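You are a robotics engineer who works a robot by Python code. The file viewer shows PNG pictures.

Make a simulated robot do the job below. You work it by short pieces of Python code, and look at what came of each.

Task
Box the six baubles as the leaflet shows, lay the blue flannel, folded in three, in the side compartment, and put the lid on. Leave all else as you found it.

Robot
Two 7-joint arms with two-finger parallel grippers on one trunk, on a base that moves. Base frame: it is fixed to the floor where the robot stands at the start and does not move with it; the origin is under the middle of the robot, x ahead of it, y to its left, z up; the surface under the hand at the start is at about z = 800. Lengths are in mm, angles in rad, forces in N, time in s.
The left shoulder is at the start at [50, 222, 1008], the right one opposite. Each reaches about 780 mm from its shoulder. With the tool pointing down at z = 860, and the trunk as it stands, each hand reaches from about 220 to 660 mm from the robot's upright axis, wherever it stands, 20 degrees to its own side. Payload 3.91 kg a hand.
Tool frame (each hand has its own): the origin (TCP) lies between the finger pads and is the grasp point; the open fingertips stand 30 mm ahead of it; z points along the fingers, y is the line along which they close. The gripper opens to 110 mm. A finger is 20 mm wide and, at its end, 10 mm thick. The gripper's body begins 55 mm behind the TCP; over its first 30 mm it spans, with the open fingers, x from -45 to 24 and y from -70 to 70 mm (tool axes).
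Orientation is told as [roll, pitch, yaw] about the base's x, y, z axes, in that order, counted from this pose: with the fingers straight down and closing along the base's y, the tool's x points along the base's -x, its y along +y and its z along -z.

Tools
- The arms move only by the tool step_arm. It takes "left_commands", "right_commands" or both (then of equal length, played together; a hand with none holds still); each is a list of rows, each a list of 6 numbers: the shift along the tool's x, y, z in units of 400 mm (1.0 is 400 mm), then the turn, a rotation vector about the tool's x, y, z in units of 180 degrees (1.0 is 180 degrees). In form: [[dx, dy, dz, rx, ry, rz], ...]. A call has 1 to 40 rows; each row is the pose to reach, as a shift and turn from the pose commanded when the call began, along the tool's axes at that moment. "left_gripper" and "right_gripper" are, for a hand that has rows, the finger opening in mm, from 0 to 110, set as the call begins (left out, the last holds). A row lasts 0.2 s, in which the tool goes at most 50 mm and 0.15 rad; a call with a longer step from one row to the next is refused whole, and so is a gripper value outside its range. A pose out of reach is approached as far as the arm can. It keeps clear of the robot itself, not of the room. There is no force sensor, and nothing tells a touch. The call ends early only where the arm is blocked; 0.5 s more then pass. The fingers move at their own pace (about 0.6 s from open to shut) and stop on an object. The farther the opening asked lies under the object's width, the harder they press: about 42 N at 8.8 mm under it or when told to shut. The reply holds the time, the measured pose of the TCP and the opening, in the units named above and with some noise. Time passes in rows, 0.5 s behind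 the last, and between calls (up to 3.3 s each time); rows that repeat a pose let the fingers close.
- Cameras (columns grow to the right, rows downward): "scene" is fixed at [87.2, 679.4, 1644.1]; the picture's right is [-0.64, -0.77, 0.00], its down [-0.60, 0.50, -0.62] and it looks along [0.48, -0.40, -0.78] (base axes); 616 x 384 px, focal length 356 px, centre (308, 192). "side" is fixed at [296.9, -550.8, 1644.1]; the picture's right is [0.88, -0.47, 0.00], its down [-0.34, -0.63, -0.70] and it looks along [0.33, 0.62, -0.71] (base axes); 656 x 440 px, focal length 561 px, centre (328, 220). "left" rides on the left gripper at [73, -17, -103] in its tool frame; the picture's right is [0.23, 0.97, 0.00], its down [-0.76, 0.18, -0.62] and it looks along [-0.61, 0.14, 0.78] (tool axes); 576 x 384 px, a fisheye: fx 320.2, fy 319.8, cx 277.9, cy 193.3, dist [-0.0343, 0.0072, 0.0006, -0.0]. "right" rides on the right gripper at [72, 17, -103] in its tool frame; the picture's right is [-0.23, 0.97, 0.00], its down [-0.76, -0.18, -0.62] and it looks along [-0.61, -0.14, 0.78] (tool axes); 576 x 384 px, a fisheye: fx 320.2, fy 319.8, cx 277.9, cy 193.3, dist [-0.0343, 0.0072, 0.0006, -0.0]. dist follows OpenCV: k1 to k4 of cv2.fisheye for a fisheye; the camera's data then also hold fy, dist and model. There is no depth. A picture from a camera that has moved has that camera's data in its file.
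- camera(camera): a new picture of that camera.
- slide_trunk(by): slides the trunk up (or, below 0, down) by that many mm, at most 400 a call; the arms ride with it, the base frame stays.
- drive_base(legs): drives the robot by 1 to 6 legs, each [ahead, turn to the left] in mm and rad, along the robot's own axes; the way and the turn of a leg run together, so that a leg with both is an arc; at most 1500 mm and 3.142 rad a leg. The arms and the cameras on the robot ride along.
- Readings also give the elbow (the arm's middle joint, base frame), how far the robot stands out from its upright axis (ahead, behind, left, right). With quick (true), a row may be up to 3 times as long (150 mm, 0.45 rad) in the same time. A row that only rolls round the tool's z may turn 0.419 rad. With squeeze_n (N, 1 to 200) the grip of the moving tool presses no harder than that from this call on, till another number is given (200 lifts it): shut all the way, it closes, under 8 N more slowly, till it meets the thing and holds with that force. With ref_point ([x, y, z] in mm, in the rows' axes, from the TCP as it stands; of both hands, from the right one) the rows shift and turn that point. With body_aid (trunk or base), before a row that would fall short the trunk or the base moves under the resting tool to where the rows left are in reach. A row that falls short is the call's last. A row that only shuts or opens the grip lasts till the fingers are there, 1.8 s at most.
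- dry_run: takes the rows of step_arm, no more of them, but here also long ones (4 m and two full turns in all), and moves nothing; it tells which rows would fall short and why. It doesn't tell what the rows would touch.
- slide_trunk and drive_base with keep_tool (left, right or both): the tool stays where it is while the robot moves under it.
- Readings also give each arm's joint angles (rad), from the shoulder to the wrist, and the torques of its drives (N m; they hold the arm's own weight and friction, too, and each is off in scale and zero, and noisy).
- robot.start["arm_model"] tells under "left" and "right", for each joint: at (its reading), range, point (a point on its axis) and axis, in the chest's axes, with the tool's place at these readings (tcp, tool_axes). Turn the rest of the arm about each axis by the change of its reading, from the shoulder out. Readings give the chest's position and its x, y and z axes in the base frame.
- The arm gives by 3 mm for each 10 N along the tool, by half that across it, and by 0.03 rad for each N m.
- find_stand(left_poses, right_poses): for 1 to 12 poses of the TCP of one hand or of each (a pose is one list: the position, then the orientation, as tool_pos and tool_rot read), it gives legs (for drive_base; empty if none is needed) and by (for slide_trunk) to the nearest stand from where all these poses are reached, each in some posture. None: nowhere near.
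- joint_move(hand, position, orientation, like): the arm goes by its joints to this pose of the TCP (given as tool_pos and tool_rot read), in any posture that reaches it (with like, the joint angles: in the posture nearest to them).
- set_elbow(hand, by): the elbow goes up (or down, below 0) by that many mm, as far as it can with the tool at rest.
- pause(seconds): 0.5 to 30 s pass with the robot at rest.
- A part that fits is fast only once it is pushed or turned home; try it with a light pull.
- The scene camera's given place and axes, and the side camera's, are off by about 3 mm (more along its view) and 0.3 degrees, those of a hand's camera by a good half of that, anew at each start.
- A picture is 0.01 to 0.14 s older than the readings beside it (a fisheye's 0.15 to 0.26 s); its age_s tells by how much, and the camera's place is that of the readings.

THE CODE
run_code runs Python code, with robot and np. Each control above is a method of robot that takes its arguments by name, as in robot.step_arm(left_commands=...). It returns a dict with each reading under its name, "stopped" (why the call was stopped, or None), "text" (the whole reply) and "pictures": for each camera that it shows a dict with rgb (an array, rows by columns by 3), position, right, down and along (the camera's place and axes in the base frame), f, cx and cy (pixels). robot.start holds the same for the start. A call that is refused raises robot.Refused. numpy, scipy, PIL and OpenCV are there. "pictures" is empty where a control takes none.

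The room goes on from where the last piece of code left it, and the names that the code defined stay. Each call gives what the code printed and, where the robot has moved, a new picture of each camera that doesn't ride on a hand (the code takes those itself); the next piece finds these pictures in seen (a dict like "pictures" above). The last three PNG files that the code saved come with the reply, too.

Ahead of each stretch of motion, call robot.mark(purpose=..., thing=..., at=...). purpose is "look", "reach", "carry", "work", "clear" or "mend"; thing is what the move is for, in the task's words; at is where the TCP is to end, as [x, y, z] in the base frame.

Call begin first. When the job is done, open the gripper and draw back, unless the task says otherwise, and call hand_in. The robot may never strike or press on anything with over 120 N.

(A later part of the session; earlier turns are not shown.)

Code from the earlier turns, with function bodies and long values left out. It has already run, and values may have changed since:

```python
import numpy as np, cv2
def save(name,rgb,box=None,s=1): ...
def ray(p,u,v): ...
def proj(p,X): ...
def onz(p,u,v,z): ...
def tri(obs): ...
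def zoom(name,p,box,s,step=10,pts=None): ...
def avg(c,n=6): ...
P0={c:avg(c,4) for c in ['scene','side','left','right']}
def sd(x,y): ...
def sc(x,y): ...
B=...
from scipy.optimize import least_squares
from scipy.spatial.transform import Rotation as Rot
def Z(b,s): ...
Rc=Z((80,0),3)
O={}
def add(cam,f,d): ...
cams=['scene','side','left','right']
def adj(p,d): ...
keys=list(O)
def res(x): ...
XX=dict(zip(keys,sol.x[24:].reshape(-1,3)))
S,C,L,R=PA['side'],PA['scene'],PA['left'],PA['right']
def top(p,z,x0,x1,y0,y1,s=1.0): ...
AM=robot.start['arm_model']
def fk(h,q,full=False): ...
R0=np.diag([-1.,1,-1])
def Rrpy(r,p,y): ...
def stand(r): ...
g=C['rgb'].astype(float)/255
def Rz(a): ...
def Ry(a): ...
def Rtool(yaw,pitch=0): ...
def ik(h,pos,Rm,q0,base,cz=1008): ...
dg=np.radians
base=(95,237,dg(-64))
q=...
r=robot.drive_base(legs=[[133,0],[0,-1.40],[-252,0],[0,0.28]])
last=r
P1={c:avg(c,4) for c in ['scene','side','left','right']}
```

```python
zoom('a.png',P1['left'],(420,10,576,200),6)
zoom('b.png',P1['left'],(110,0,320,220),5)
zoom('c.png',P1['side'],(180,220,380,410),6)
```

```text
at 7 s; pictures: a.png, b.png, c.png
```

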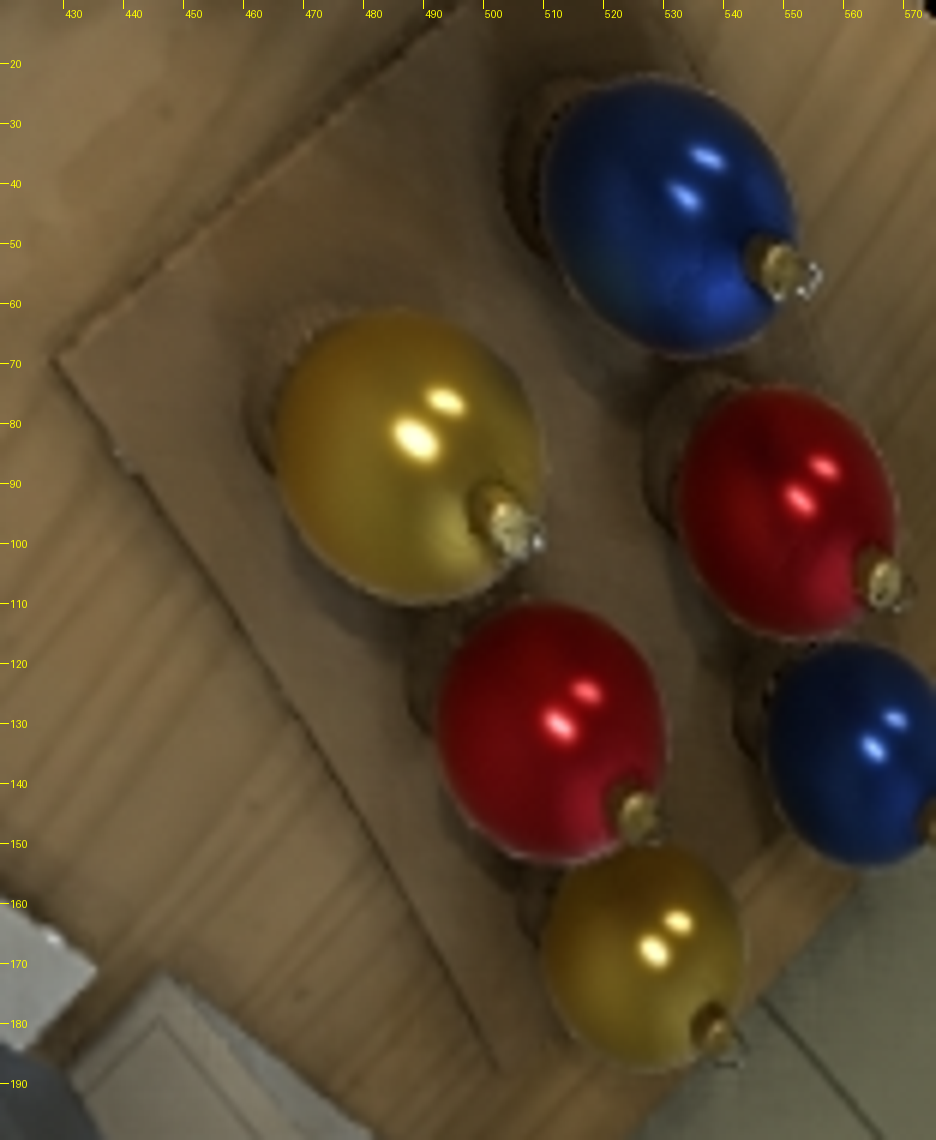

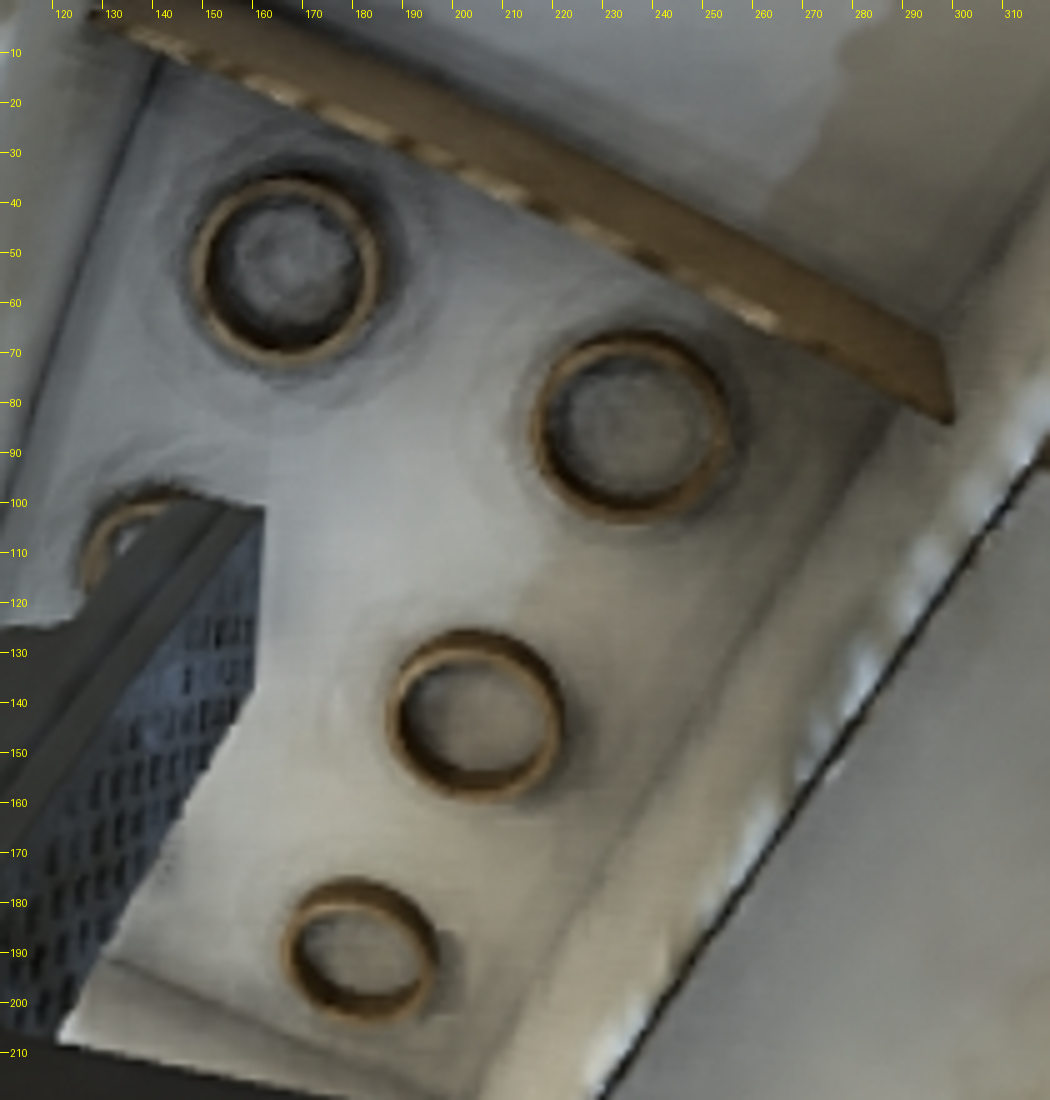

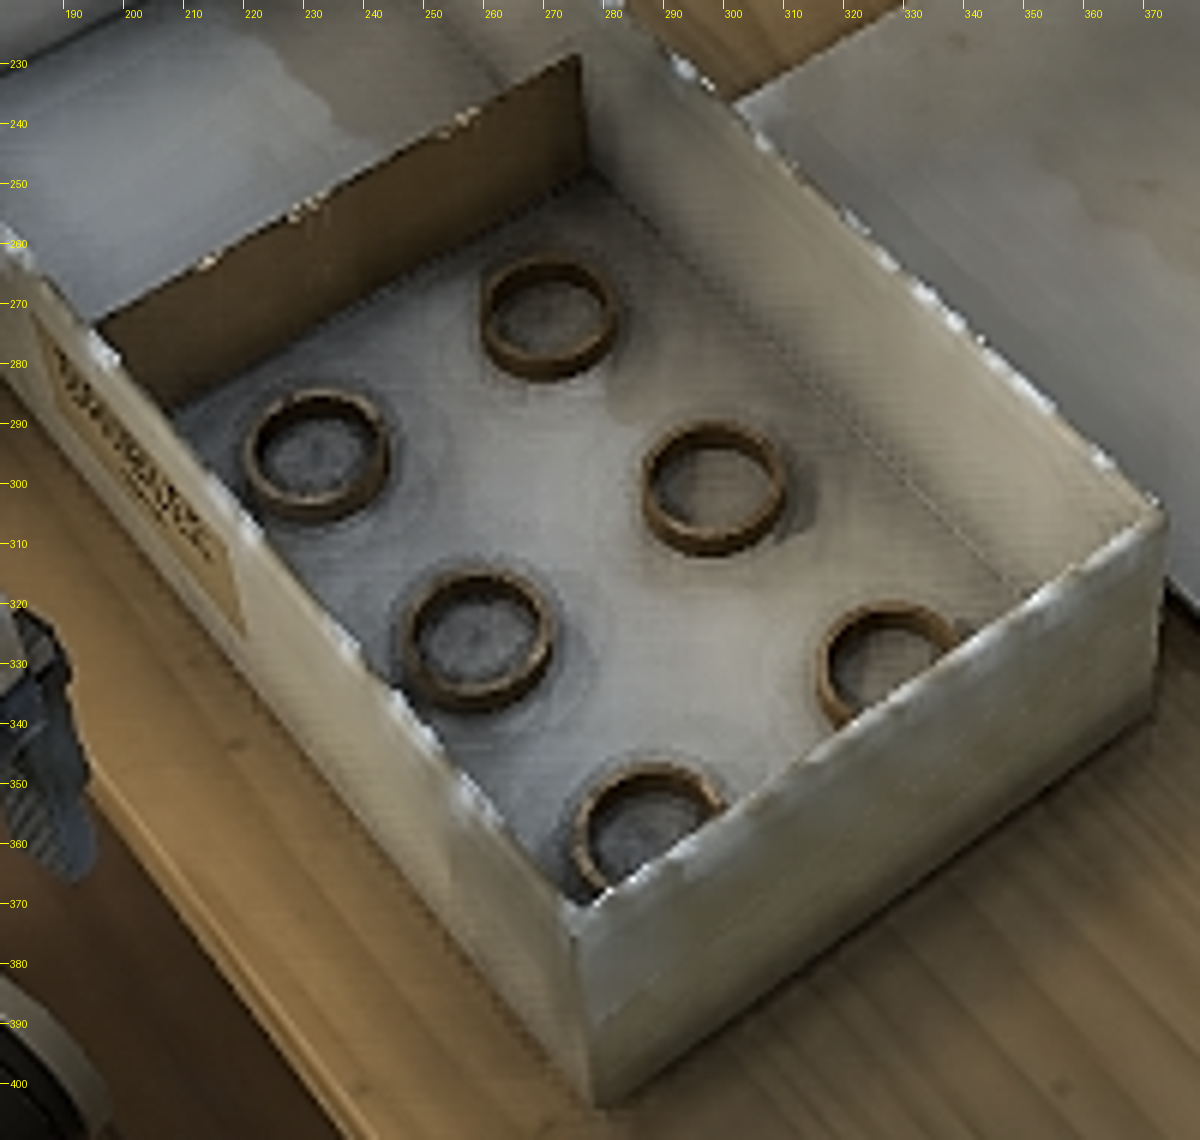

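```python
V={'scene':('scene',P0['scene']),'side':('side',P0['side']),'left':('left',P0['left']),'right':('right',P0['right']),'L1':('left',P1['left']),'R1':('right',P1['right'])}
for k in ['f1','f2','f3','lab1']: O.pop(k,None)
add('L1',Z((420,10),6),{'blue1':(668,215),'gold1':(409,457),'red1':(787,513),'red2':(552,732),'gold2':(645,955),'card1':(52,361),'lidFL':(98,969)})
add('L1',Z((110,0),5),{'n1':(287,274),'f1':(632,432),'f2':(476,721),'f3':(360,962),'divF':(952,423)})
add('side',Z((180,220),6),{'f1':(549,311),'f2':(714,481),'n1':(317,449),'n2':(479,633)})
add('scene',Z((330,100),8),{'f3':(478,383),'f2':(366,501),'n3':(665,478),'n2':(556,604),'D':(908,326)})
add('right',Rc,{'f3':(505,686),'f2':(732,610),'n3':(378,505),'n2':(635,402)})
add('R1',Z((0,0),2),{'f3':(1080,267)})
def camR(p): return np.array([p['right'],p['down'],p['along']]).T
def adjc(p,d,e=None):
    q=dict(p); M=camR(p); q['position']=p['position']+M@d[:3]; M2=M@Rot.from_rotvec(d[3:]).as_matrix()
    if e is not None: q['position']=q['position']+e[:3]; M2=Rot.from_rotvec(e[3:]).as_matrix()@M2
    q['right'],q['down'],q['along']=M2.T
    return q
# nominal hand cameras in tool frame
def toolcam(p,pos,rot):
    Rt=Rrpy(*rot); q=dict(p); q['position']=Rt.T@(p['position']-np.array(pos))
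    for k in ['right','down','along']: q[k]=Rt.T@p[k]
    return q
TC={'left':toolcam(P0['left'],[287,357.5,1046.2],[0,0,0.001]),'right':toolcam(P0['right'],[403,-0.8,951],[0,0,0.0005])}
print({k:TC['left'][k].round(3) for k in ['position','right','down','along']})
for X in [(10,-55,30),(-10,-55,30),(10,55,30),(-10,55,30)]: print(X,proj(TC['left'],X).round(1),proj(TC['right'],X).round(1))
def BA(verbose=True):
    global XX,DC,keys
    keys=[k for k in O if len(O[k])>1]; hv=[v for v in V if V[v][0] in('left','right')]
    X0=np.array([tri([(V[c][1],u,v) for c,u,v in O[k]])[0] for k in keys]); n0=24+6*len(hv)
    def views(x):
        return {v:adjc(V[v][1],x[6*cams.index(V[v][0]):][:6],x[24+6*hv.index(v):][:6] if v in hv else None) for v in V}
    def res(x):
        cs=views(x); X=x[n0:].reshape(-1,3); r=[]
        for k,Xk in zip(keys,X):
            for c,u,v in O[k]: r+=list((proj(cs[c],Xk)-(u,v))/0.5)
        for i,c in enumerate(cams):
            f=1 if i<2 else .6
            r+=list(x[6*i:6*i+3]/(3*f))+list(x[6*i+3:6*i+6]/(0.005*f))
        e=x[24:n0].reshape(-1,6); r+=list((e/[.5,.5,.5,.0015,.0015,.0015]).ravel())
        return np.array(r)
    s=least_squares(res,np.r_[np.zeros(n0),X0.ravel()],loss='soft_l1',x_scale=np.r_[[1,1,1,.002,.002,.002]*(n0//6),np.ones(X0.size)])
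    DC={c:s.x[6*i:6*i+6] for i,c in enumerate(cams)}; XX=dict(zip(keys,s.x[n0:].reshape(-1,3))); cs=views(s.x)
    for c in cams: print(c,np.round(DC[c],4).tolist())
    if verbose:
      for k in keys:
        if not k[0].isdigit(): print(k,XX[k].round(1),[(c,np.round(proj(cs[c],XX[k])-(u,v),1).tolist()) for c,u,v in O[k]])
BA()
for X in [(10,-55,30),(-10,-55,30),(10,55,30),(-10,55,30)]: print(X,proj(adjc(TC['left'],DC['left']),X).round(1))
```

```text
{'position': array([  72.919,  -18.627, -103.5  ]), 'right': array([0.226, 0.974, 0.002]), 'down': array([-0.761,  0.178, -0.623]), 'along': array([-0.608,  0.14 ,  0.782])}
(10, -55, 30) [171.  103.1] [164.4 147. ]
(-10, -55, 30) [168.7 139.7] [179.1 178. ]
(10, 55, 30) [392.2 149.4] [384.8 101.1]
(-10, 55, 30) [377.3 180.3] [387.2 137.7]
scene [0.6462, 0.1681, 2.1497, -0.0028, 0.0011, -0.0009]
side [0.9355, 0.7266, -0.2657, -0.0014, 0.0024, 0.0009]
left [1.4665, 0.1978, 0.0964, 0.0015, 0.0044, -0.0009]
right [-1.9308, 0.9414, -0.0915, -0.0012, -0.0001, 0.0019]
tc [202.9 762.7 796.4] [('left', [-0.1, 0.3]), ('side', [-0.4, 0.3])]
A [345.4 281.1 891.1] [('side', [-0.2, 0.2]), ('left', [0.0, 0.1])]
B [540.4 317.9 891.7] [('side', [-0.2, 0.2]), ('scene', [-0.3, -0.3])]
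Ab [344.8 280.9 802.5] [('left', [-0.1, 0.2]), ('scene', [0.2, 0.4])]
C [ 622.9 -109.5  894.3] [('scene', [-0.6, -0.8]), ('side', [-0.2, 0.2])]
lidFL [806.2 189.2 807.5] [('scene', [0.0, 0.1]), ('side', [0.0, -0.1]), ('L1', [-0.0, 0.0])]
lidFR [ 892.8 -250.8  806.7] [('scene', [-0.1, -0.1]), ('side', [-0.0, 0.0])]
lidNR [ 689.  -289.5  806.8] [('scene', [-0.1, -0.1]), ('side', [-0.0, 0.0])]
knob [748.  -49.2 836.3] [('scene', [0.1, 0.1]), ('side', [0.0, -0.1])]
divF [566.6 154.8 856.8] [('scene', [-0.3, -0.2]), ('side', [0.0, 0.0]), ('L1', [-0.1, -0.1])]
D [ 429.7 -147.5  891.3] [('side', [0.6, -0.5]), ('right', [-0.2, -0.2]), ('scene', [0.1, 0.2])]
Db [ 428.7 -147.9  797.4] [('side', [-0.7, 0.4]), ('right', [0.2, 0.4])]
blue1 [727.7 399.6 837.5] [('side', [0.0, 0.2]), ('scene', [0.1, 0.0]), ('L1', [0.2, 0.0])]
red1 [814.3 399.4 837. ] [('side', [0.2, -0.1]), ('scene', [0.1, -0.1]), ('L1', [0.0, -0.1])]
blue2 [899.7 398.8 838.3] [('side', [-0.0, 0.0]), ('scene', [-0.0, -0.0])]
gold1 [727.7 313.3 837.5] [('side', [0.1, -0.0]), ('scene', [0.1, 0.1]), ('L1', [0.0, 0.0])]
red2 [813.8 313.2 837.2] [('side', [-0.0, -0.1]), ('scene', [-0.0, 0.2]), ('L1', [-0.1, 0.1])]
gold2 [899.9 312.2 837.8] [('side', [0.0, 0.0]), ('scene', [0.1, 0.1]), ('L1', [0.1, 0.0])]
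card1 [678.7 267.2 800.3] [('side', [0.1, -0.0]), ('scene', [-0.0, -0.2]), ('L1', [-0.0, -0.1])]
n1 [442.3  81.1 812.4] [('L1', [-0.1, -0.1]), ('side', [0.3, -0.0])]
f1 [527.2  97.8 811.5] [('L1', [-0.0, -0.0]), ('side', [0.1, -0.0])]
f2 [543.3  13.3 811.5] [('L1', [0.1, 0.3]), ('side', [-0.2, 0.0]), ('scene', [0.0, 0.3]), ('right', [0.0, -0.0])]
f3 [559.4 -70.8 812.6] [('L1', [0.1, -0.2]), ('scene', [0.1, 0.0]), ('right', [0.0, -0.1]), ('R1', [0.1, 0.2])]
n2 [459.1  -2.7 811.8] [('side', [0.0, -0.3]), ('scene', [-0.2, 0.2]), ('right', [-0.2, -0.1])]
n3 [474.9 -87.2 813. ] [('scene', [0.0, 0.0]), ('right', [0.0, 0.0])]
(10, -55, 30) [166.8 103.2]
(-10, -55, 30) [164.6 139.7]
(10, 55, 30) [388.2 149.4]
(-10, 55, 30) [373.4 180.4]
at 7 s; pictures: none, as the robot has not moved
```

```python
S=adjc(P0['side'],DC['side']);C=adjc(P0['scene'],DC['scene'])
print('leaflet TL',tri([(S,439.5,64),(C,232,57)]),'BL',tri([(S,376.5,191.5),(C,275,143)]),'TR',tri([(S,634.5,168.5),(C,320,7)]))
def readpose(n=5):
    rs=[robot.camera(camera='left') for _ in range(n)]
    out={}
    for h in ['left','right']:
        out[h]=(np.mean([r[h+'_tool_pos'] for r in rs],0),Rot.from_matrix([Rrpy(*r[h+'_tool_rot']) for r in rs]).mean().as_matrix())
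    return out
print(robot.camera(camera='left').keys())
def dense(start,wps,blend):
    # polyline with rounded corners; returns positions, rotations and the segment parameter
    Ps=[np.array(start[0],float)]+[np.array(w[0],float) for w in wps]; Rs=[start[1]]+[w[1] for w in wps]
    n=len(Ps)-1
    Ls=[max(np.linalg.norm(Ps[i+1]-Ps[i]),300*np.linalg.norm(Rot.from_matrix(Rs[i].T@Rs[i+1]).as_rotvec()),1e-3) for i in range(n)]
    def at(i,t): return Ps[i]+(Ps[i+1]-Ps[i])*t, Rs[i]@Rot.from_rotvec(t*Rot.from_matrix(Rs[i].T@Rs[i+1]).as_rotvec()).as_matrix()
    def mix(a,b,t): return a[0]+(b[0]-a[0])*t, a[1]@Rot.from_rotvec(t*Rot.from_matrix(a[1].T@b[1]).as_rotvec()).as_matrix()
    bl=[0]+[min(blend if np.isscalar(blend) else blend[i-1],Ls[i-1]*(.5 if i>1 else .9),Ls[i]*(.5 if i<n-1 else .9)) for i in range(1,n)]+[0]
    out=[]
    for i in range(n):
        t0,t1=bl[i]/Ls[i],1-bl[i+1]/Ls[i]
        for t in np.linspace(t0,t1,max(2,int(Ls[i]*(t1-t0))+1)): out.append(at(i,t))
        if i<n-1 and bl[i+1]>0:
            a,b,c=at(i,t1),at(i,1),at(i+1,bl[i+1]/Ls[i+1])
            for t in np.linspace(0,1,max(3,int(2*bl[i+1])))[1:-1]: out.append(mix(mix(a,b,t),mix(b,c,t),t))
    return out
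def timed(start,wps,v=42,blend=30,acc=14,vend=4,v0=6):
    d=dense(start,wps,blend)
    P=np.array([a[0] for a in d]); Q=Rot.from_matrix([a[1] for a in d])
    ds=np.maximum(np.linalg.norm(np.diff(P,axis=0),axis=1),320*(Q[:-1].inv()*Q[1:]).magnitude())+1e-6
    s=np.r_[0,np.cumsum(ds)]; Lt=s[-1]
    vv=np.minimum(v,np.minimum(np.sqrt(v0**2+2*acc*s),np.sqrt(vend**2+2*acc*.6*(Lt-s))))
    t=np.r_[0,np.cumsum(ds/((vv[1:]+vv[:-1])/2))]; n=int(np.ceil(t[-1]))
    from scipy.spatial.transform import Slerp
    tt=np.clip(np.linspace(0,t[-1],n+1)[1:],0,t[-1])
    RR=Slerp(t,Q)(tt).as_matrix()
    return [(np.array([np.interp(a,t,P[:,k]) for k in range(3)]),RR[i]) for i,a in enumerate(tt)]
def rows_of(start,poses):
    return [list(map(float,np.r_[start[1].T@(p-start[0])/400,Rot.from_matrix(start[1].T@Rm).as_rotvec()/np.pi])) for p,Rm in poses]
cmd=readpose()
def show(r,h='left'):
    e=np.array(r[h+'_tool_pos'])-cmd[h][0]; a=Rot.from_matrix(Rrpy(*r[h+'_tool_rot'])@cmd[h][1].T).as_rotvec()
    print('t',r['time_s'],'stop',r['stopped'],'pos',r[h+'_tool_pos'],'err',e.round(1),a.round(3),'grip',r[h+'_grip_width'],'elbow',r[h+'_elbow'],'q',np.round(r[h+'_joint angles'],2).tolist(),'chest z',r['chest position'][2])
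def dry(h,wps,**k):
    rows=rows_of(cmd[h],timed(cmd[h],wps,**k)); r=robot.dry_run(**{h+'_commands':rows[:40]}); print(len(rows),'rows:',r['text'])
def go(h,wps,grip=None,sq=None,hold=0,**k):
    global last
    poses=timed(cmd[h],wps,**k) if wps else []
    poses=poses+[poses[-1] if poses else cmd[h]]*hold
    assert len(poses)<=40,len(poses)
    a={h+'_commands':rows_of(cmd[h],poses)}
    if grip is not None: a[h+'_gripper']=grip
    if sq is not None: a['squeeze_n']=sq
    r=robot.step_arm(**a); last=r; cmd[h]=poses[-1]; show(r,h)
    if r['stopped'] or 'short' in r['text']: print(r['text']); raise RuntimeError('stopped')
    return r
def hand(h='left',n=3): return adjc(avg(h,n),DC[h])
HB=16
def ballpose(c,Rm): return (np.array(c,float)-Rm[:,2]*HB,Rm)
def up(p,d): return (p[0]+np.array([0,0,d]),p[1])
def back(p,d): return (p[0]-p[1][:,2]*d,p[1])
BALL={k:np.array([*XX[k][:2],837.5]) for k in B}
g=ballpose(BALL['blue2'],Rtool(dg(-25),dg(14)))
dry('left',[back(g,80),g])
```

```text
leaflet TL (array([ 973.5,  227.3, 1062.7]), [0.5, 0.5]) BL (array([827.8, 200.4, 802.8]), [0.6, 0.6]) TR (array([1048.7, -184.4, 1064.5]), [2.7, 2.7])
dict_keys(['stopped', 'text', 'taken', 'pictures'])
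Traceback (most recent call last):
  File "code18", line 40, in <module>
    cmd=readpose()
  File "code18", line 8, in readpose
    out[h]=(np.mean([r[h+'_tool_pos'] for r in rs],0),Rot.from_matrix([Rrpy(*r[h+'_tool_rot']) for r in rs]).mean().as_matrix())
                     ~^^^^^^^^^^^^^^^
KeyError: 'left_tool_pos'
at 7 s; pictures: none, as the robot has not moved
```

```python
ps=[robot.camera(camera='left') for _ in range(5)]
print(ps[0]['text'],ps[0]['taken'])
print([p['pictures']['left']['position'].tolist() for p in ps],[p['pictures']['left']['right'].tolist() for p in ps])
print(robot.dry_run(left_commands=[[0,0,0,0,0,0]]))
for h in ['left','right']:
    for r,pp in [(robot.start,P0[h]),(last,P1[h])]:
        t=toolcam(pp,r[h+'_tool_pos'],r[h+'_tool_rot']); print(h,[t[k].round(3).tolist() for k in ['position','right','down','along']])
def dense(start,wps,blend):
    Ps=[np.array(start[0],float)]+[np.array(w[0],float) for w in wps]; Rs=[start[1]]+[w[1] for w in wps]
    n=len(Ps)-1
    Ls=[max(np.linalg.norm(Ps[i+1]-Ps[i]),300*np.linalg.norm(Rot.from_matrix(Rs[i].T@Rs[i+1]).as_rotvec()),1e-3) for i in range(n)]
    def mix(a,b,t): return a[0]+(b[0]-a[0])*t, a[1]@Rot.from_rotvec(t*Rot.from_matrix(a[1].T@b[1]).as_rotvec()).as_matrix()
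    def at(i,t): return mix((Ps[i],Rs[i]),(Ps[i+1],Rs[i+1]),t)
    bl=[0]+[min(blend if np.isscalar(blend) else blend[i-1],Ls[i-1]*(.5 if i>1 else .9),Ls[i]*(.5 if i<n-1 else .9)) for i in range(1,n)]+[0]
    out=[]
    for i in range(n):
        t0,t1=bl[i]/Ls[i],1-bl[i+1]/Ls[i]
        for t in np.linspace(t0,t1,max(2,int(Ls[i]*(t1-t0))+1)): out.append(at(i,t))
        if i<n-1 and bl[i+1]>0:
            a,b,c=at(i,t1),at(i,1),at(i+1,bl[i+1]/Ls[i+1])
            for t in np.linspace(0,1,max(3,int(2*bl[i+1])))[1:-1]: out.append(mix(mix(a,b,t),mix(b,c,t),t))
    return out
from scipy.spatial.transform import Slerp
def timed(start,wps,v=42,blend=30,acc=14,vend=4,v0=6):
    d=dense(start,wps,blend)
    P=np.array([a[0] for a in d]); Q=Rot.from_matrix([a[1] for a in d])
    ds=np.maximum(np.linalg.norm(np.diff(P,axis=0),axis=1),320*(Q[:-1].inv()*Q[1:]).magnitude())+1e-6
    s=np.r_[0,np.cumsum(ds)]; Lt=s[-1]
    vv=np.minimum(v,np.minimum(np.sqrt(v0**2+2*acc*s),np.sqrt(vend**2+2*acc*.6*(Lt-s))))
    t=np.r_[0,np.cumsum(ds/((vv[1:]+vv[:-1])/2))]; n=int(np.ceil(t[-1]))
    tt=np.clip(np.linspace(0,t[-1],n+1)[1:],0,t[-1])
    RR=Slerp(t,Q)(tt).as_matrix()
    return [(np.array([np.interp(a,t,P[:,k]) for k in range(3)]),RR[i]) for i,a in enumerate(tt)]
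def rows_of(start,poses):
    return [list(map(float,np.r_[start[1].T@(p-start[0])/400,Rot.from_matrix(start[1].T@Rm).as_rotvec()/np.pi])) for p,Rm in poses]
def meas(r,h): return (np.array(r[h+'_tool_pos'],float),Rrpy(*r[h+'_tool_rot']))
cmd={h:meas(last,h) for h in ['left','right']}
def show(r,h='left'):
    e=np.array(r[h+'_tool_pos'])-cmd[h][0]; a=Rot.from_matrix(Rrpy(*r[h+'_tool_rot'])@cmd[h][1].T).as_rotvec()
    print('t',r['time_s'],'stop',r['stopped'],'pos',r[h+'_tool_pos'],'err',e.round(1),a.round(3),'grip',r[h+'_grip_width'],'elbow',r[h+'_elbow'],'q',np.round(r[h+'_joint angles'],2).tolist(),'chest z',r['chest position'][2])
def dry(h,wps,**k):
    rows=rows_of(cmd[h],timed(cmd[h],wps,**k)); r=robot.dry_run(**{h+'_commands':rows[:40]}); print(len(rows),'rows:',r['text'])
def go(h,wps,grip=None,sq=None,hold=0,**k):
    global last
    poses=timed(cmd[h],wps,**k) if wps else []
    poses=poses+[poses[-1] if poses else cmd[h]]*hold
    assert len(poses)<=40,len(poses)
    a={h+'_commands':rows_of(cmd[h],poses)}
    if grip is not None: a[h+'_gripper']=grip
    if sq is not None: a['squeeze_n']=sq
    r=robot.step_arm(**a); last=r; cmd[h]=poses[-1]; show(r,h)
    if r['stopped'] or 'short' in r['text']: print(r['text']); raise RuntimeError('stopped')
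    return r
def hand(h='left',n=3): return adjc(avg(h,n),DC[h])
HB=16
def ballpose(c,Rm): return (np.array(c,float)-Rm[:,2]*HB,Rm)
def up(p,d): return (p[0]+np.array([0,0,d]),p[1])
def back(p,d): return (p[0]-p[1][:,2]*d,p[1])
BALL={k:np.array([*XX[k][:2],837.5]) for k in B}
g=ballpose(BALL['blue2'],Rtool(dg(-25),dg(14)))
dry('left',[back(g,80),g])
```

```text
taken 
[[484.2, 214.9, 1148.9], [484.2, 214.9, 1148.9], [484.2, 214.9, 1148.9], [484.2, 214.9, 1148.9], [484.2, 214.9, 1148.9]] [[0.7552, 0.6555, -0.0019], [0.7552, 0.6555, -0.0019], [0.7552, 0.6555, -0.0019], [0.7552, 0.6555, -0.0019], [0.7552, 0.6555, -0.0019]]
{'stopped': None, 'text': 'every row is in reach', 'every row is in reach': '', 'pictures': {}}
left [[72.871, -17.604, -104.518], [0.223, 0.975, 0.003], [-0.762, 0.176, -0.623], [-0.608, 0.137, 0.782]]
left [[70.773, -15.915, -103.316], [0.229, 0.973, 0.003], [-0.76, 0.181, -0.624], [-0.608, 0.141, 0.782]]
right [[71.681, 19.172, -104.1], [-0.226, 0.974, 0.001], [-0.763, -0.176, -0.622], [-0.606, -0.141, 0.783]]
right [[73.472, 17.937, -103.753], [-0.228, 0.974, -0.002], [-0.76, -0.179, -0.625], [-0.609, -0.141, 0.78]]
16 rows: every row is in reach
at 7 s; pictures: scene, side
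```

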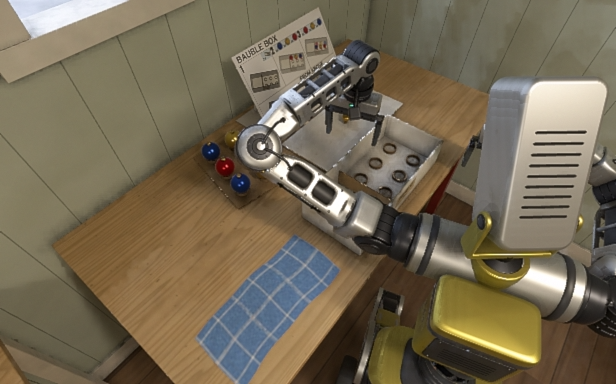

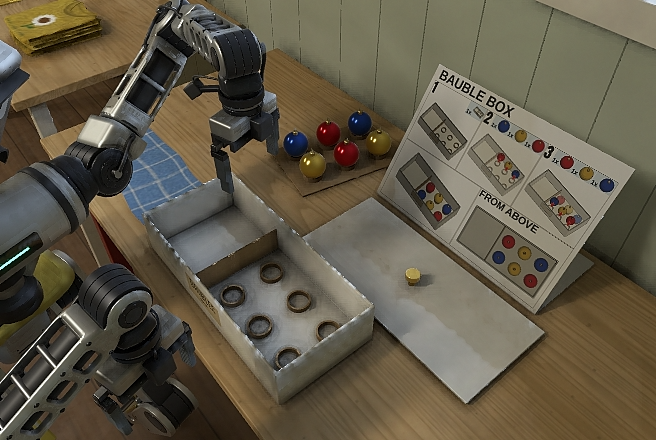

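```python
robot.mark(purpose="reach",thing="blue bauble",at=g[0].round().tolist())
r=go('left',[back(g,80)],grip=76)
p=hand()
def circ(c,rad,p,n=24):
    d=np.array(c)-p['position'];D_=np.linalg.norm(d);d/=D_;a=np.cross(d,[0,0,1.]);a/=np.linalg.norm(a);b=np.cross(d,a)
    k=rad*np.sqrt(1-rad**2/D_**2); cc=np.array(c)-d*rad**2/D_
    return proj(p,np.array([cc+k*(a*np.cos(t)+b*np.sin(t)) for t in np.linspace(0,2*np.pi,n,endpoint=False)]))
zoom('a.png',p,(0,0,576,384),2,20,np.vstack([circ(c,30,p) for c in BALL.values()]))
```

```text
t 10.6 stop None pos [880.9, 408.8, 930.6] err [ 2.3  0.2 -0. ] [0.    0.005 0.003] grip 76.0 elbow [555.2, 456.6, 1060.2] q [0.61, 1.77, -0.52, 0.76, 1.67, -1.53, -0.26] chest z 1007.9
at 11 s; pictures: scene, side, a.png
```

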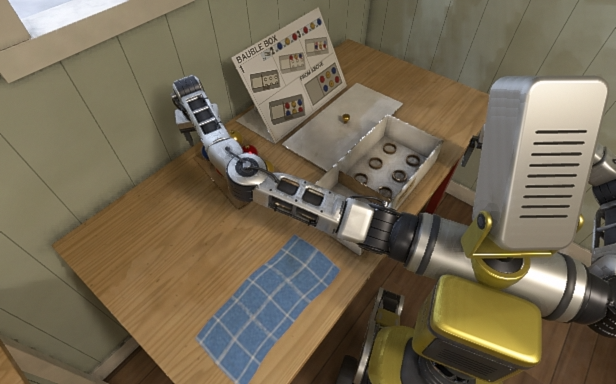

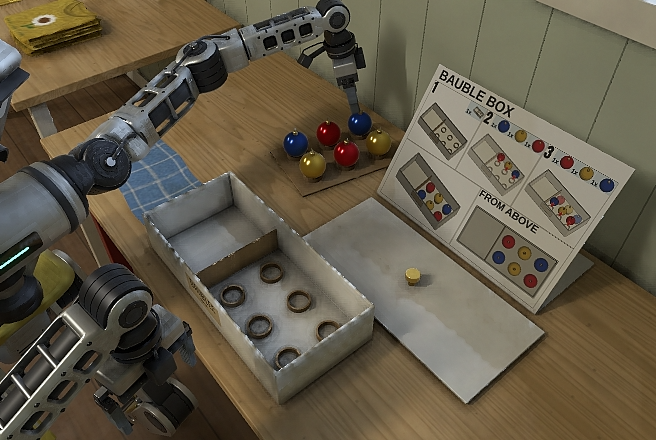

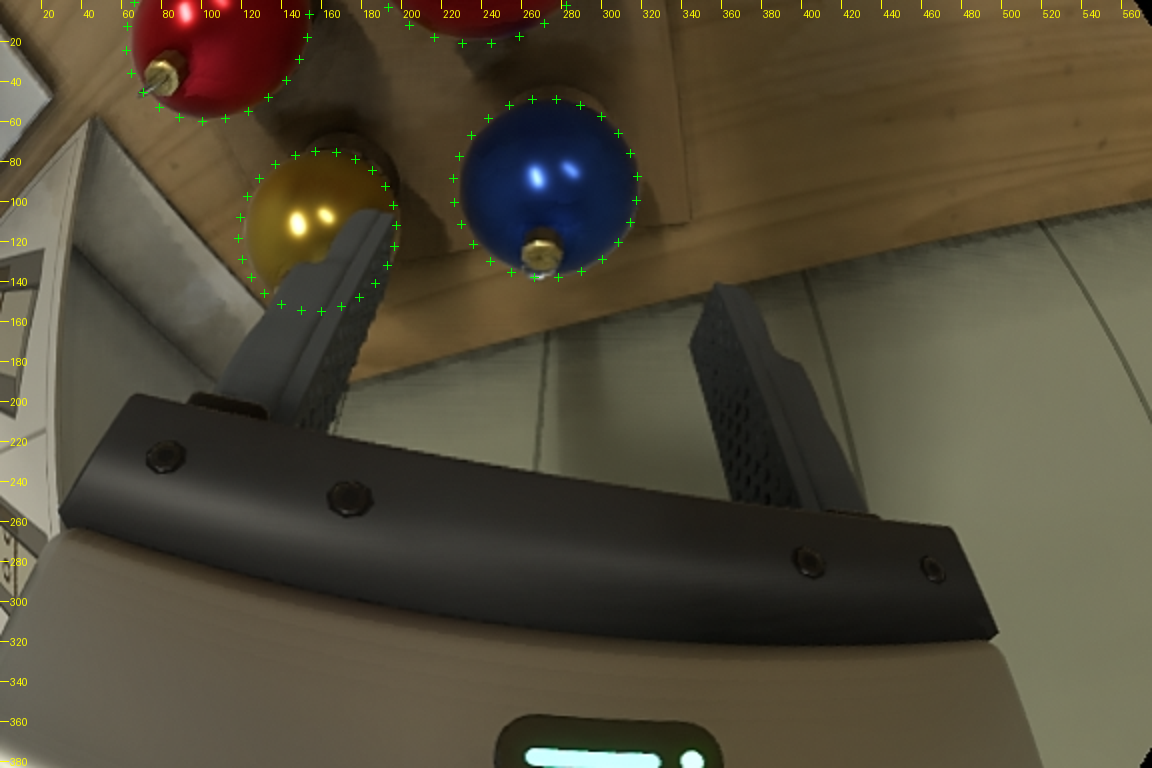

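```python
TCS=[]
def logtc(r,h='left'):
    p=robot.camera(camera=h)['pictures'][h]; t=toolcam(p,r[h+'_tool_pos'],r[h+'_tool_rot']); TCS.append((h,t['position'],camR(t))); return t['position'].round(1)
print(logtc(last))
def sync(h='left',k=0.5):
    m=meas(last,h); c=cmd[h]
    cmd[h]=(c[0]+k*(m[0]-c[0]), Rot.from_rotvec(k*Rot.from_matrix(m[1]@c[1].T).as_rotvec()).as_matrix()@c[1])
sync()
BALL['blue2']+=[0.3,0.6,0]
g=ballpose(BALL['blue2'],Rtool(dg(-25),dg(14)))
r=go('left',[g],v=25); print(logtc(last))
r=go('left',[],grip=0,sq=6,hold=1)
p=hand()
zoom('a.png',p,(0,0,576,384),2,20,circ(BALL['blue2'],29.5,p))
```

```text
[  74.4  -16.8 -102.7]
t 11.8 stop None pos [896.4, 401.2, 853.7] err [-0.1  0.2  0.7] [0.    0.005 0.003] grip 76.0 elbow [569.3, 443.8, 1032.6] q [0.67, 1.67, -0.74, 0.7, 1.74, -1.36, -0.29] chest z 1007.9
[  73.   -17.4 -102.7]
t 13.4 stop None pos [895.1, 400.9, 853.0] err [-1.4 -0.1 -0. ] [0.001 0.004 0.003] grip 59.0 elbow [569.3, 443.8, 1032.6] q [0.67, 1.67, -0.74, 0.7, 1.74, -1.36, -0.29] chest z 1008.0
at 13 s; pictures: scene, side, a.png
```

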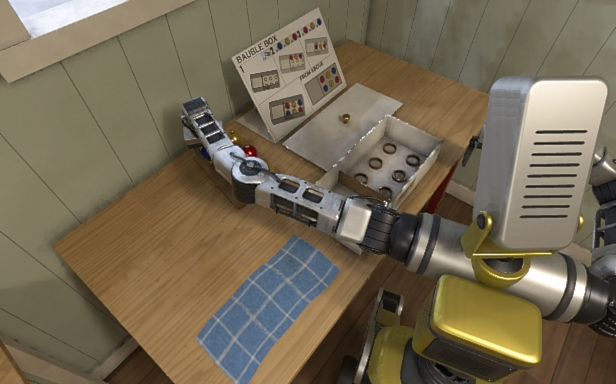

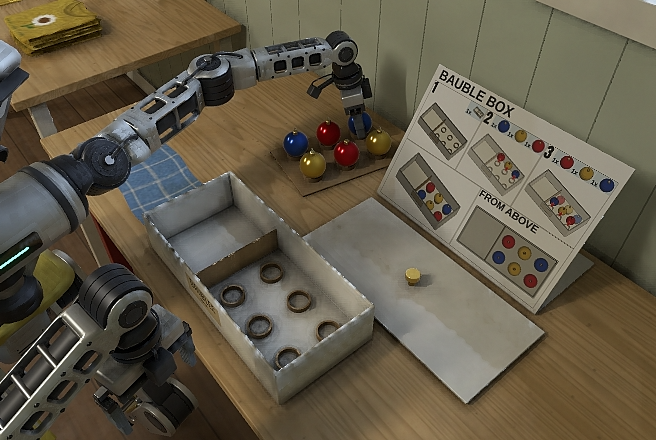

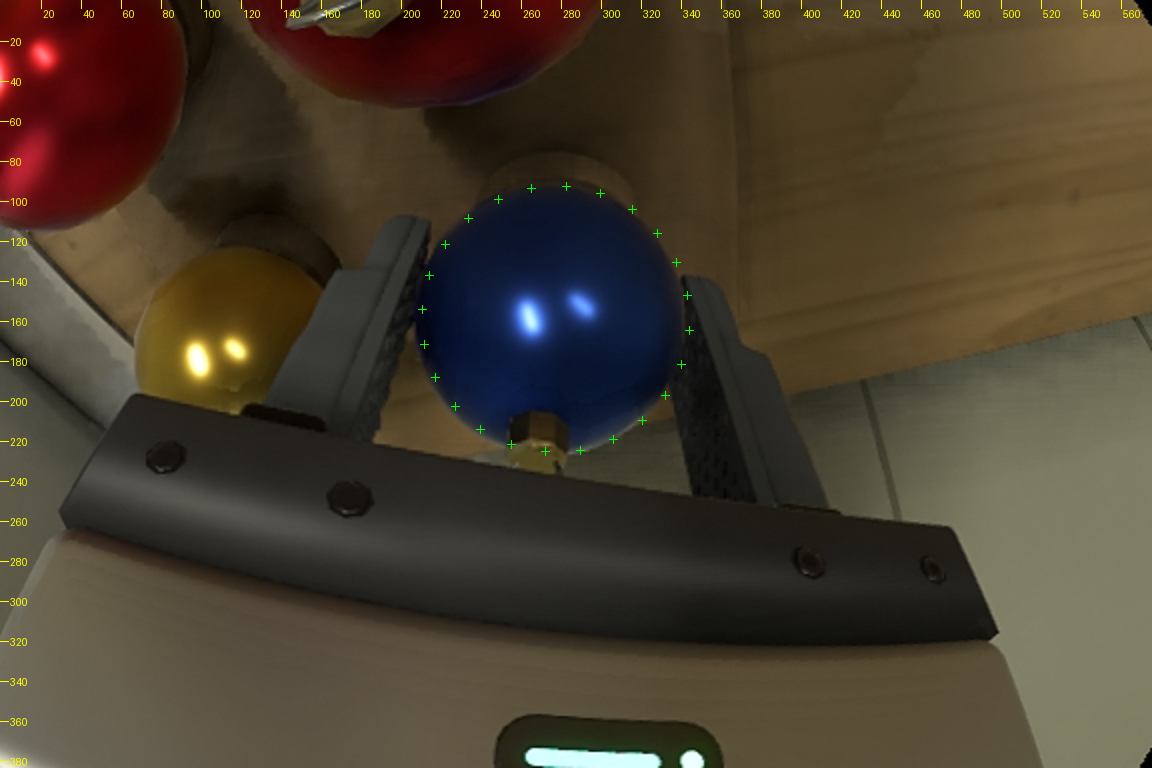

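```python
tcl=adjc(TC['left'],DC['left'])
for uv in [(215,110),(194,109),(184,135),(166,135),(133,202),(120,204),(341,137),(354,139),(373,173),(384,178),(413,253)]:
    o,d=ray(tcl,*uv); print(uv,(o+d*(10-o[0])/d[0]).round(1))
th=dg(10.9); BC=np.array([484.2,85.4]); eu=np.array([np.cos(th),np.sin(th)]); ev=np.array([-np.sin(th),np.cos(th)])
def bx(u,v,z): return np.array([*(BC+eu*u+ev*v),z])
RING={a+str(i+1):bx(1.2+s*43,4-86*i,836.3) for a,s in [('f',1),('n',-1)] for i in range(3)}
print({k:(v[:2]-XX[k][:2]).round(1).tolist() for k,v in RING.items()})
pl=ballpose(RING['f3'],Rtool(dg(-40),dg(14)))
a=(g[0]+[-22,10,112],g[1])
wps=[a,up(pl,125),up(pl,90)]
dry('left',wps+[pl],blend=45)
robot.mark(purpose="carry",thing="blue bauble",at=pl[0].round().tolist())
r=go('left',wps,blend=45); print(logtc(last))
p=hand()
def ringpts(p): return np.vstack([proj(p,np.array([[c[0]+20*np.cos(t),c[1]+20*np.sin(t),812] for t in np.linspace(0,2*np.pi,12,endpoint=False)])) for c in RING.values()])
zoom('a.png',p,(0,0,576,384),2,20,np.vstack([ringpts(p),circ(cmd['left'][0]+cmd['left'][1][:,2]*HB,29.5,p)]))
```

```text
(215, 110) [ 10.  -31.8  31.1]
(194, 109) [ 10.  -41.2  28.3]
(184, 135) [ 10.  -39.6   3.6]
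(166, 135) [ 10.  -46.4   1.4]
(133, 202) [ 10.  -45.1 -38.4]
(120, 204) [ 10.  -48.6 -40.3]
(341, 137) [10.  29.  30.4]
(354, 139) [10.  36.2 31.8]
(373, 173) [10.  39.   3.5]
(384, 178) [10.  43.7  1.5]
(413, 253) [ 10.   43.1 -40.4]
{'f1': [-0.4, -0.1], 'f2': [-0.2, -0.1], 'f3': [-0.0, -0.4], 'n1': [0.1, 0.3], 'n2': [-0.5, -0.3], 'n3': [0.1, -0.2]}
23 rows: every row is in reach
t 17.9 stop None pos [555.3, -68.5, 941.8] err [-1.1  0.2 -0. ] [0.002 0.002 0.004] grip 59.0 elbow [544.0, 245.6, 1173.2] q [-0.73, 2.43, 0.76, 1.66, 1.95, -1.25, 1.07] chest z 1007.6
[  72.1  -17.9 -103.4]
at 18 s; pictures: scene, side, a.png
```

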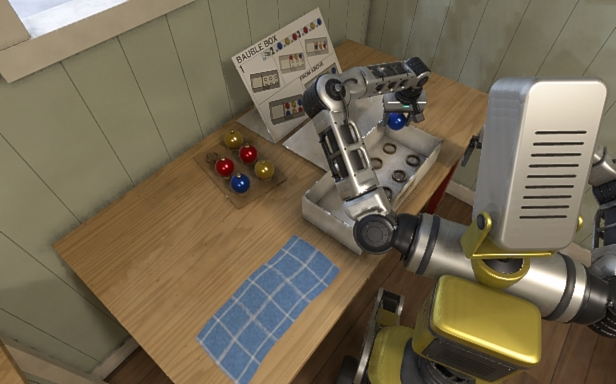

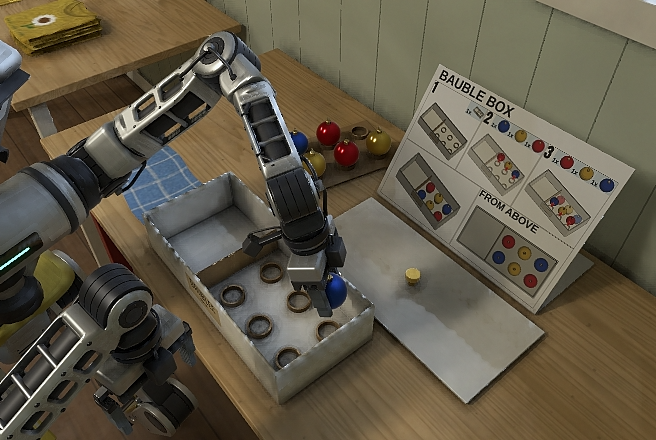

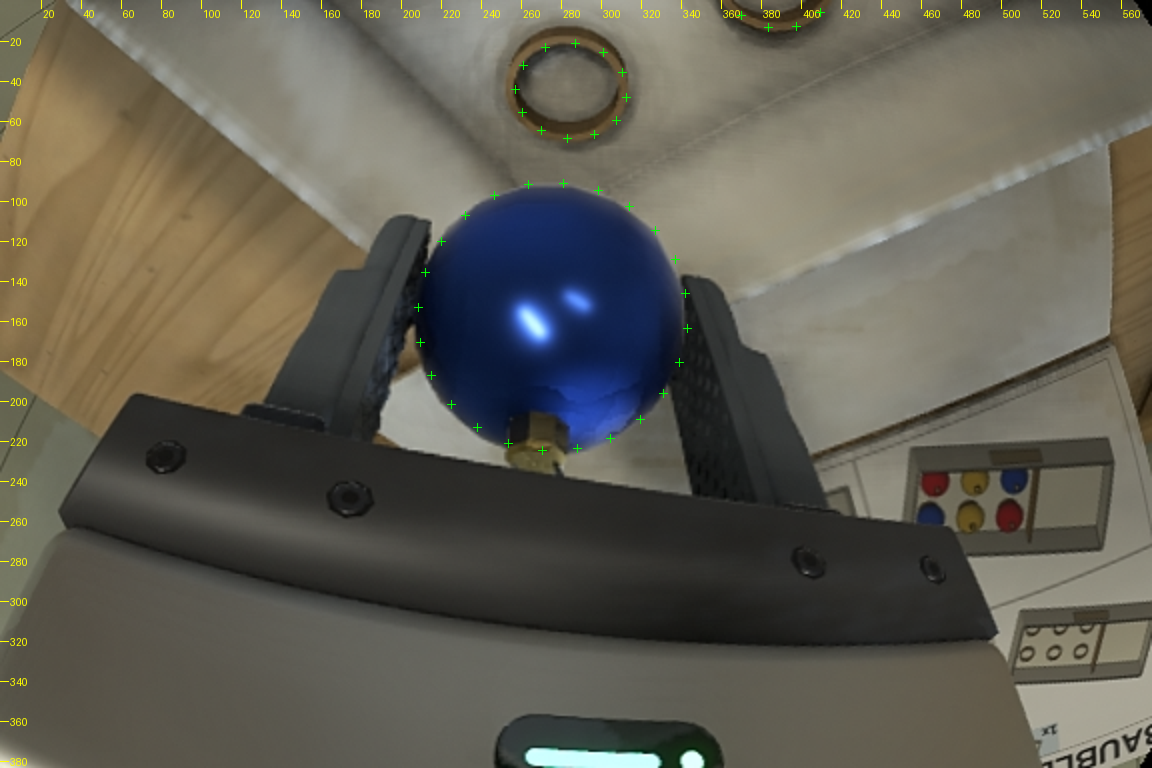

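```python
sync(k=0.4)
r=go('left',[pl],v=28,vend=3)
robot.mark(purpose="clear",thing="blue bauble",at=up(pl,100)[0].round().tolist())
r=go('left',[],grip=70,hold=1)
p=hand(); zoom('a.png',p,(0,0,576,384),2,20,circ(RING['f3'],29.5,p))
g=ballpose(BALL['gold2']+[0.5,0.6,0],Rtool(dg(0),dg(13)))
wps=[up(pl,115),(g[0]+[-30,0,105],g[1]),back(g,70)]
dry('left',wps+[g],blend=45)
```

```text
t 19.4 stop None pos [555.8, -69.0, 853.5] err [-0.6 -0.3  1.7] [-0.002 -0.006 -0.002] grip 58.9 elbow [553.0, 226.7, 1143.9] q [-0.87, 2.43, 0.67, 1.74, 1.8, -1.04, 1.18] chest z 1007.7
t 20.0 stop None pos [557.1, -69.6, 851.0] err [ 0.7 -0.9 -0.8] [ 0.003 -0.001 -0.003] grip 69.7 elbow [553.5, 222.5, 1145.4] q [-0.88, 2.43, 0.68, 1.73, 1.81, -1.04, 1.17] chest z 1007.5
20 rows: every row is in reach
at 20 s; pictures: scene, side, a.png
```

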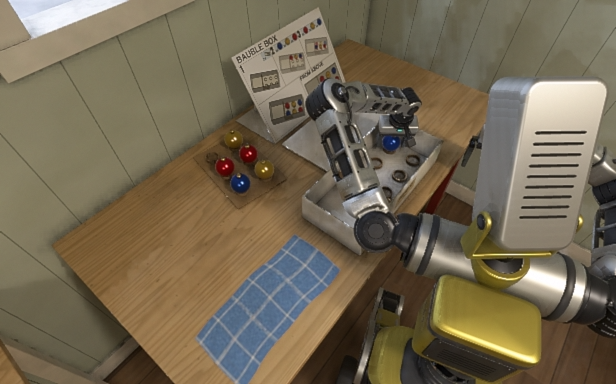

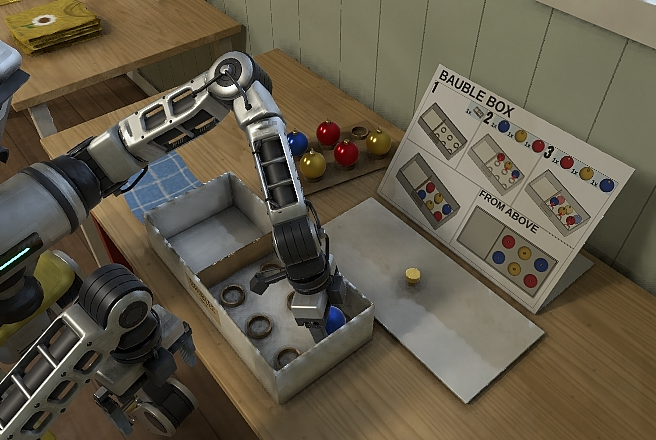

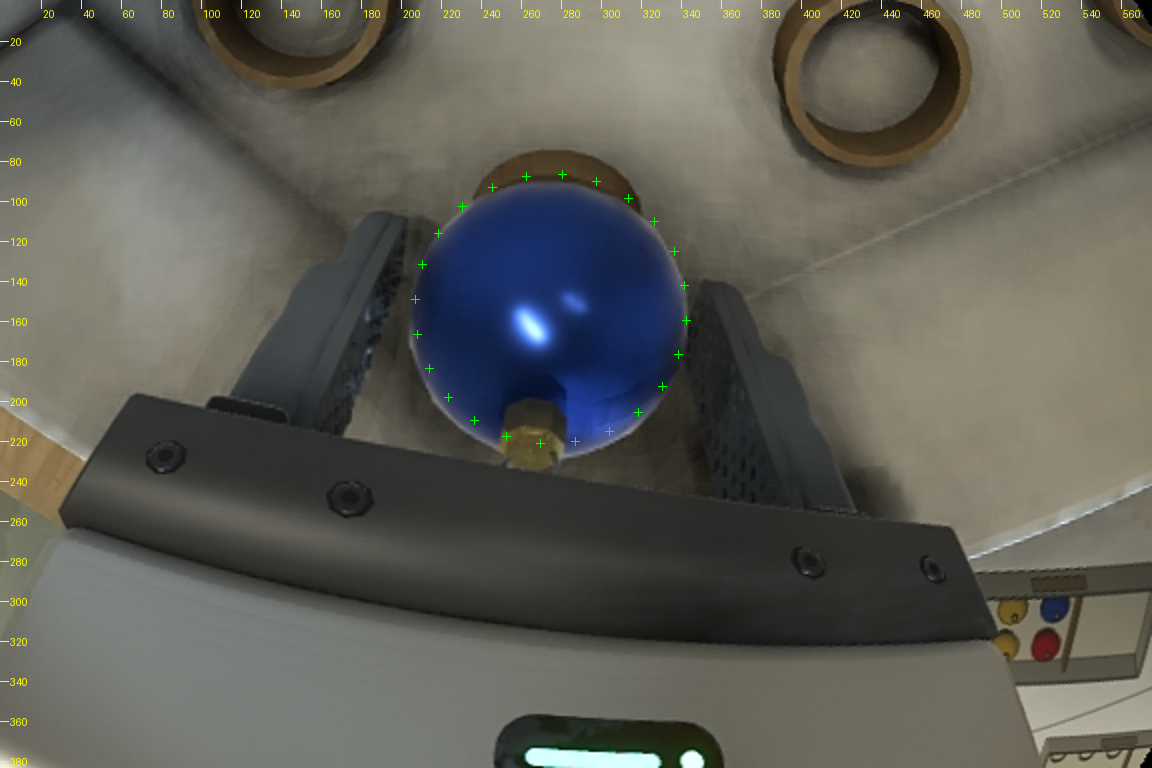

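```python
for k in RING: RING[k][2]=838.6
robot.mark(purpose="reach",thing="gold bauble",at=g[0].round().tolist())
r=go('left',wps,blend=[35,45]); print(logtc(last))
p=hand(); zoom('a.png',p,(0,0,576,384),2,20,np.vstack([circ(c,29.5,p) for k,c in BALL.items() if k!='blue2']))
```

```text
t 24.1 stop None pos [882.5, 313.5, 921.2] err [ 1.5  0.7 -0.1] [ 0.002 -0.    -0.004] grip 69.7 elbow [574.0, 412.6, 1049.9] q [-0.24, 1.7, 0.39, 0.89, 1.48, -1.56, 0.43] chest z 1009.4
[  73.3  -17.1 -102.4]
at 24 s; pictures: scene, side, a.png
```

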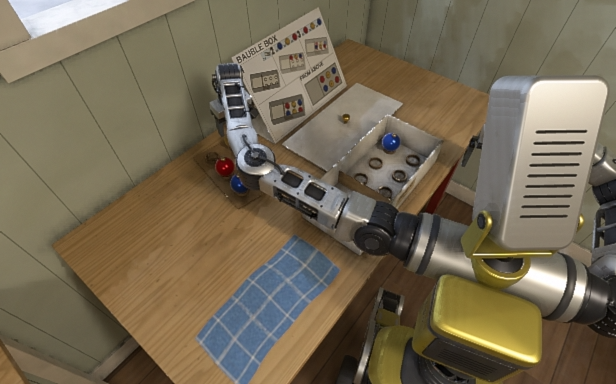

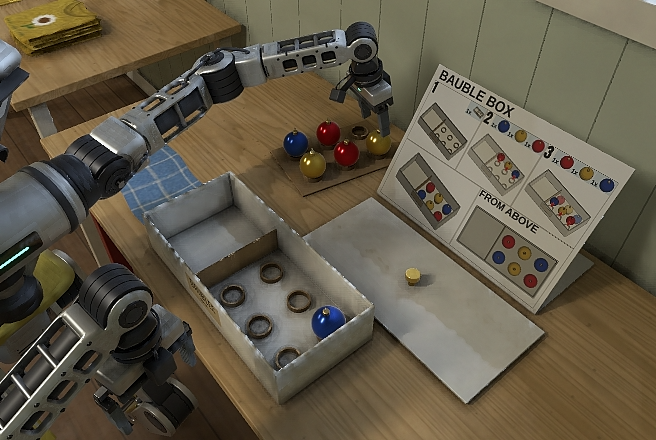

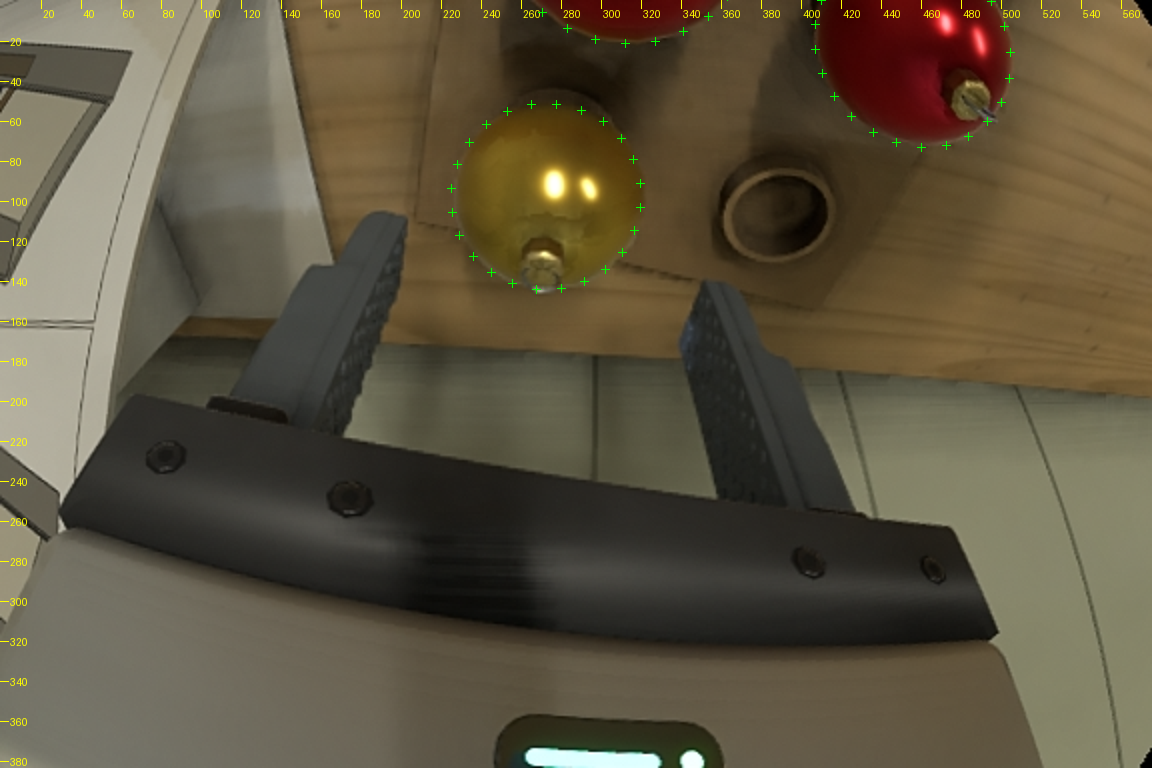

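```python
def grab(g):
    sync(k=0.3)
    go('left',[g],v=25)
    r=go('left',[],grip=0,sq=6,hold=1)
    assert 56<r['left_grip_width']<61
def place(name,g,ring,Rm,lift):
    pl=ballpose(RING[ring],Rm)
    robot.mark(purpose="carry",thing=name,at=pl[0].round().tolist())
    wps=[(g[0]+lift,g[1]),up(pl,118),pl]
    dry('left',wps,blend=[45,40]); 
    r=go('left',wps,blend=[45,40],vend=2.5,acc=12)
    assert 56<r['left_grip_width']<61
    return pl
def release(name,pl):
    robot.mark(purpose="clear",thing=name,at=up(pl,110)[0].round().tolist())
    go('left',[],grip=70,hold=1)
grab(g)
p=hand(); zoom('a.png',p,(0,0,576,384),2,20,circ(g[0]+g[1][:,2]*HB,29.5,p))
pl=place('gold bauble',g,'f2',Rtool(dg(-38),dg(13)),np.array([-24,0,112]))
p=hand(); zoom('b.png',p,(0,0,576,384),2,20,circ(RING['f2'],29.5,p))
```

```text
t 25.4 stop None pos [898.4, 312.8, 853.0] err [ 1.6 -0.  -0.1] [ 0.003  0.001 -0.006] grip 69.7 elbow [581.5, 404.5, 1045.5] q [-0.54, 1.72, 0.37, 0.81, 1.7, -1.33, 0.4] chest z 1009.3
t 26.8 stop None pos [898.5, 312.7, 853.4] err [ 1.7 -0.1  0.3] [ 0.002 -0.     0.003] grip 59.1 elbow [581.5, 404.5, 1045.5] q [-0.54, 1.73, 0.36, 0.81, 1.7, -1.33, 0.41] chest z 1009.3
19 rows: every row is in reach
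t 31.1 stop None pos [541.1, 14.4, 854.7] err [ 0.8 -1.1  0.5] [-0.002 -0.006  0.004] grip 59.1 elbow [569.0, 303.0, 1146.0] q [-0.65, 2.2, 0.55, 2.06, 1.69, -1.11, 1.31] chest z 1007.1
at 31 s; pictures: scene, side, a.png, b.png
```

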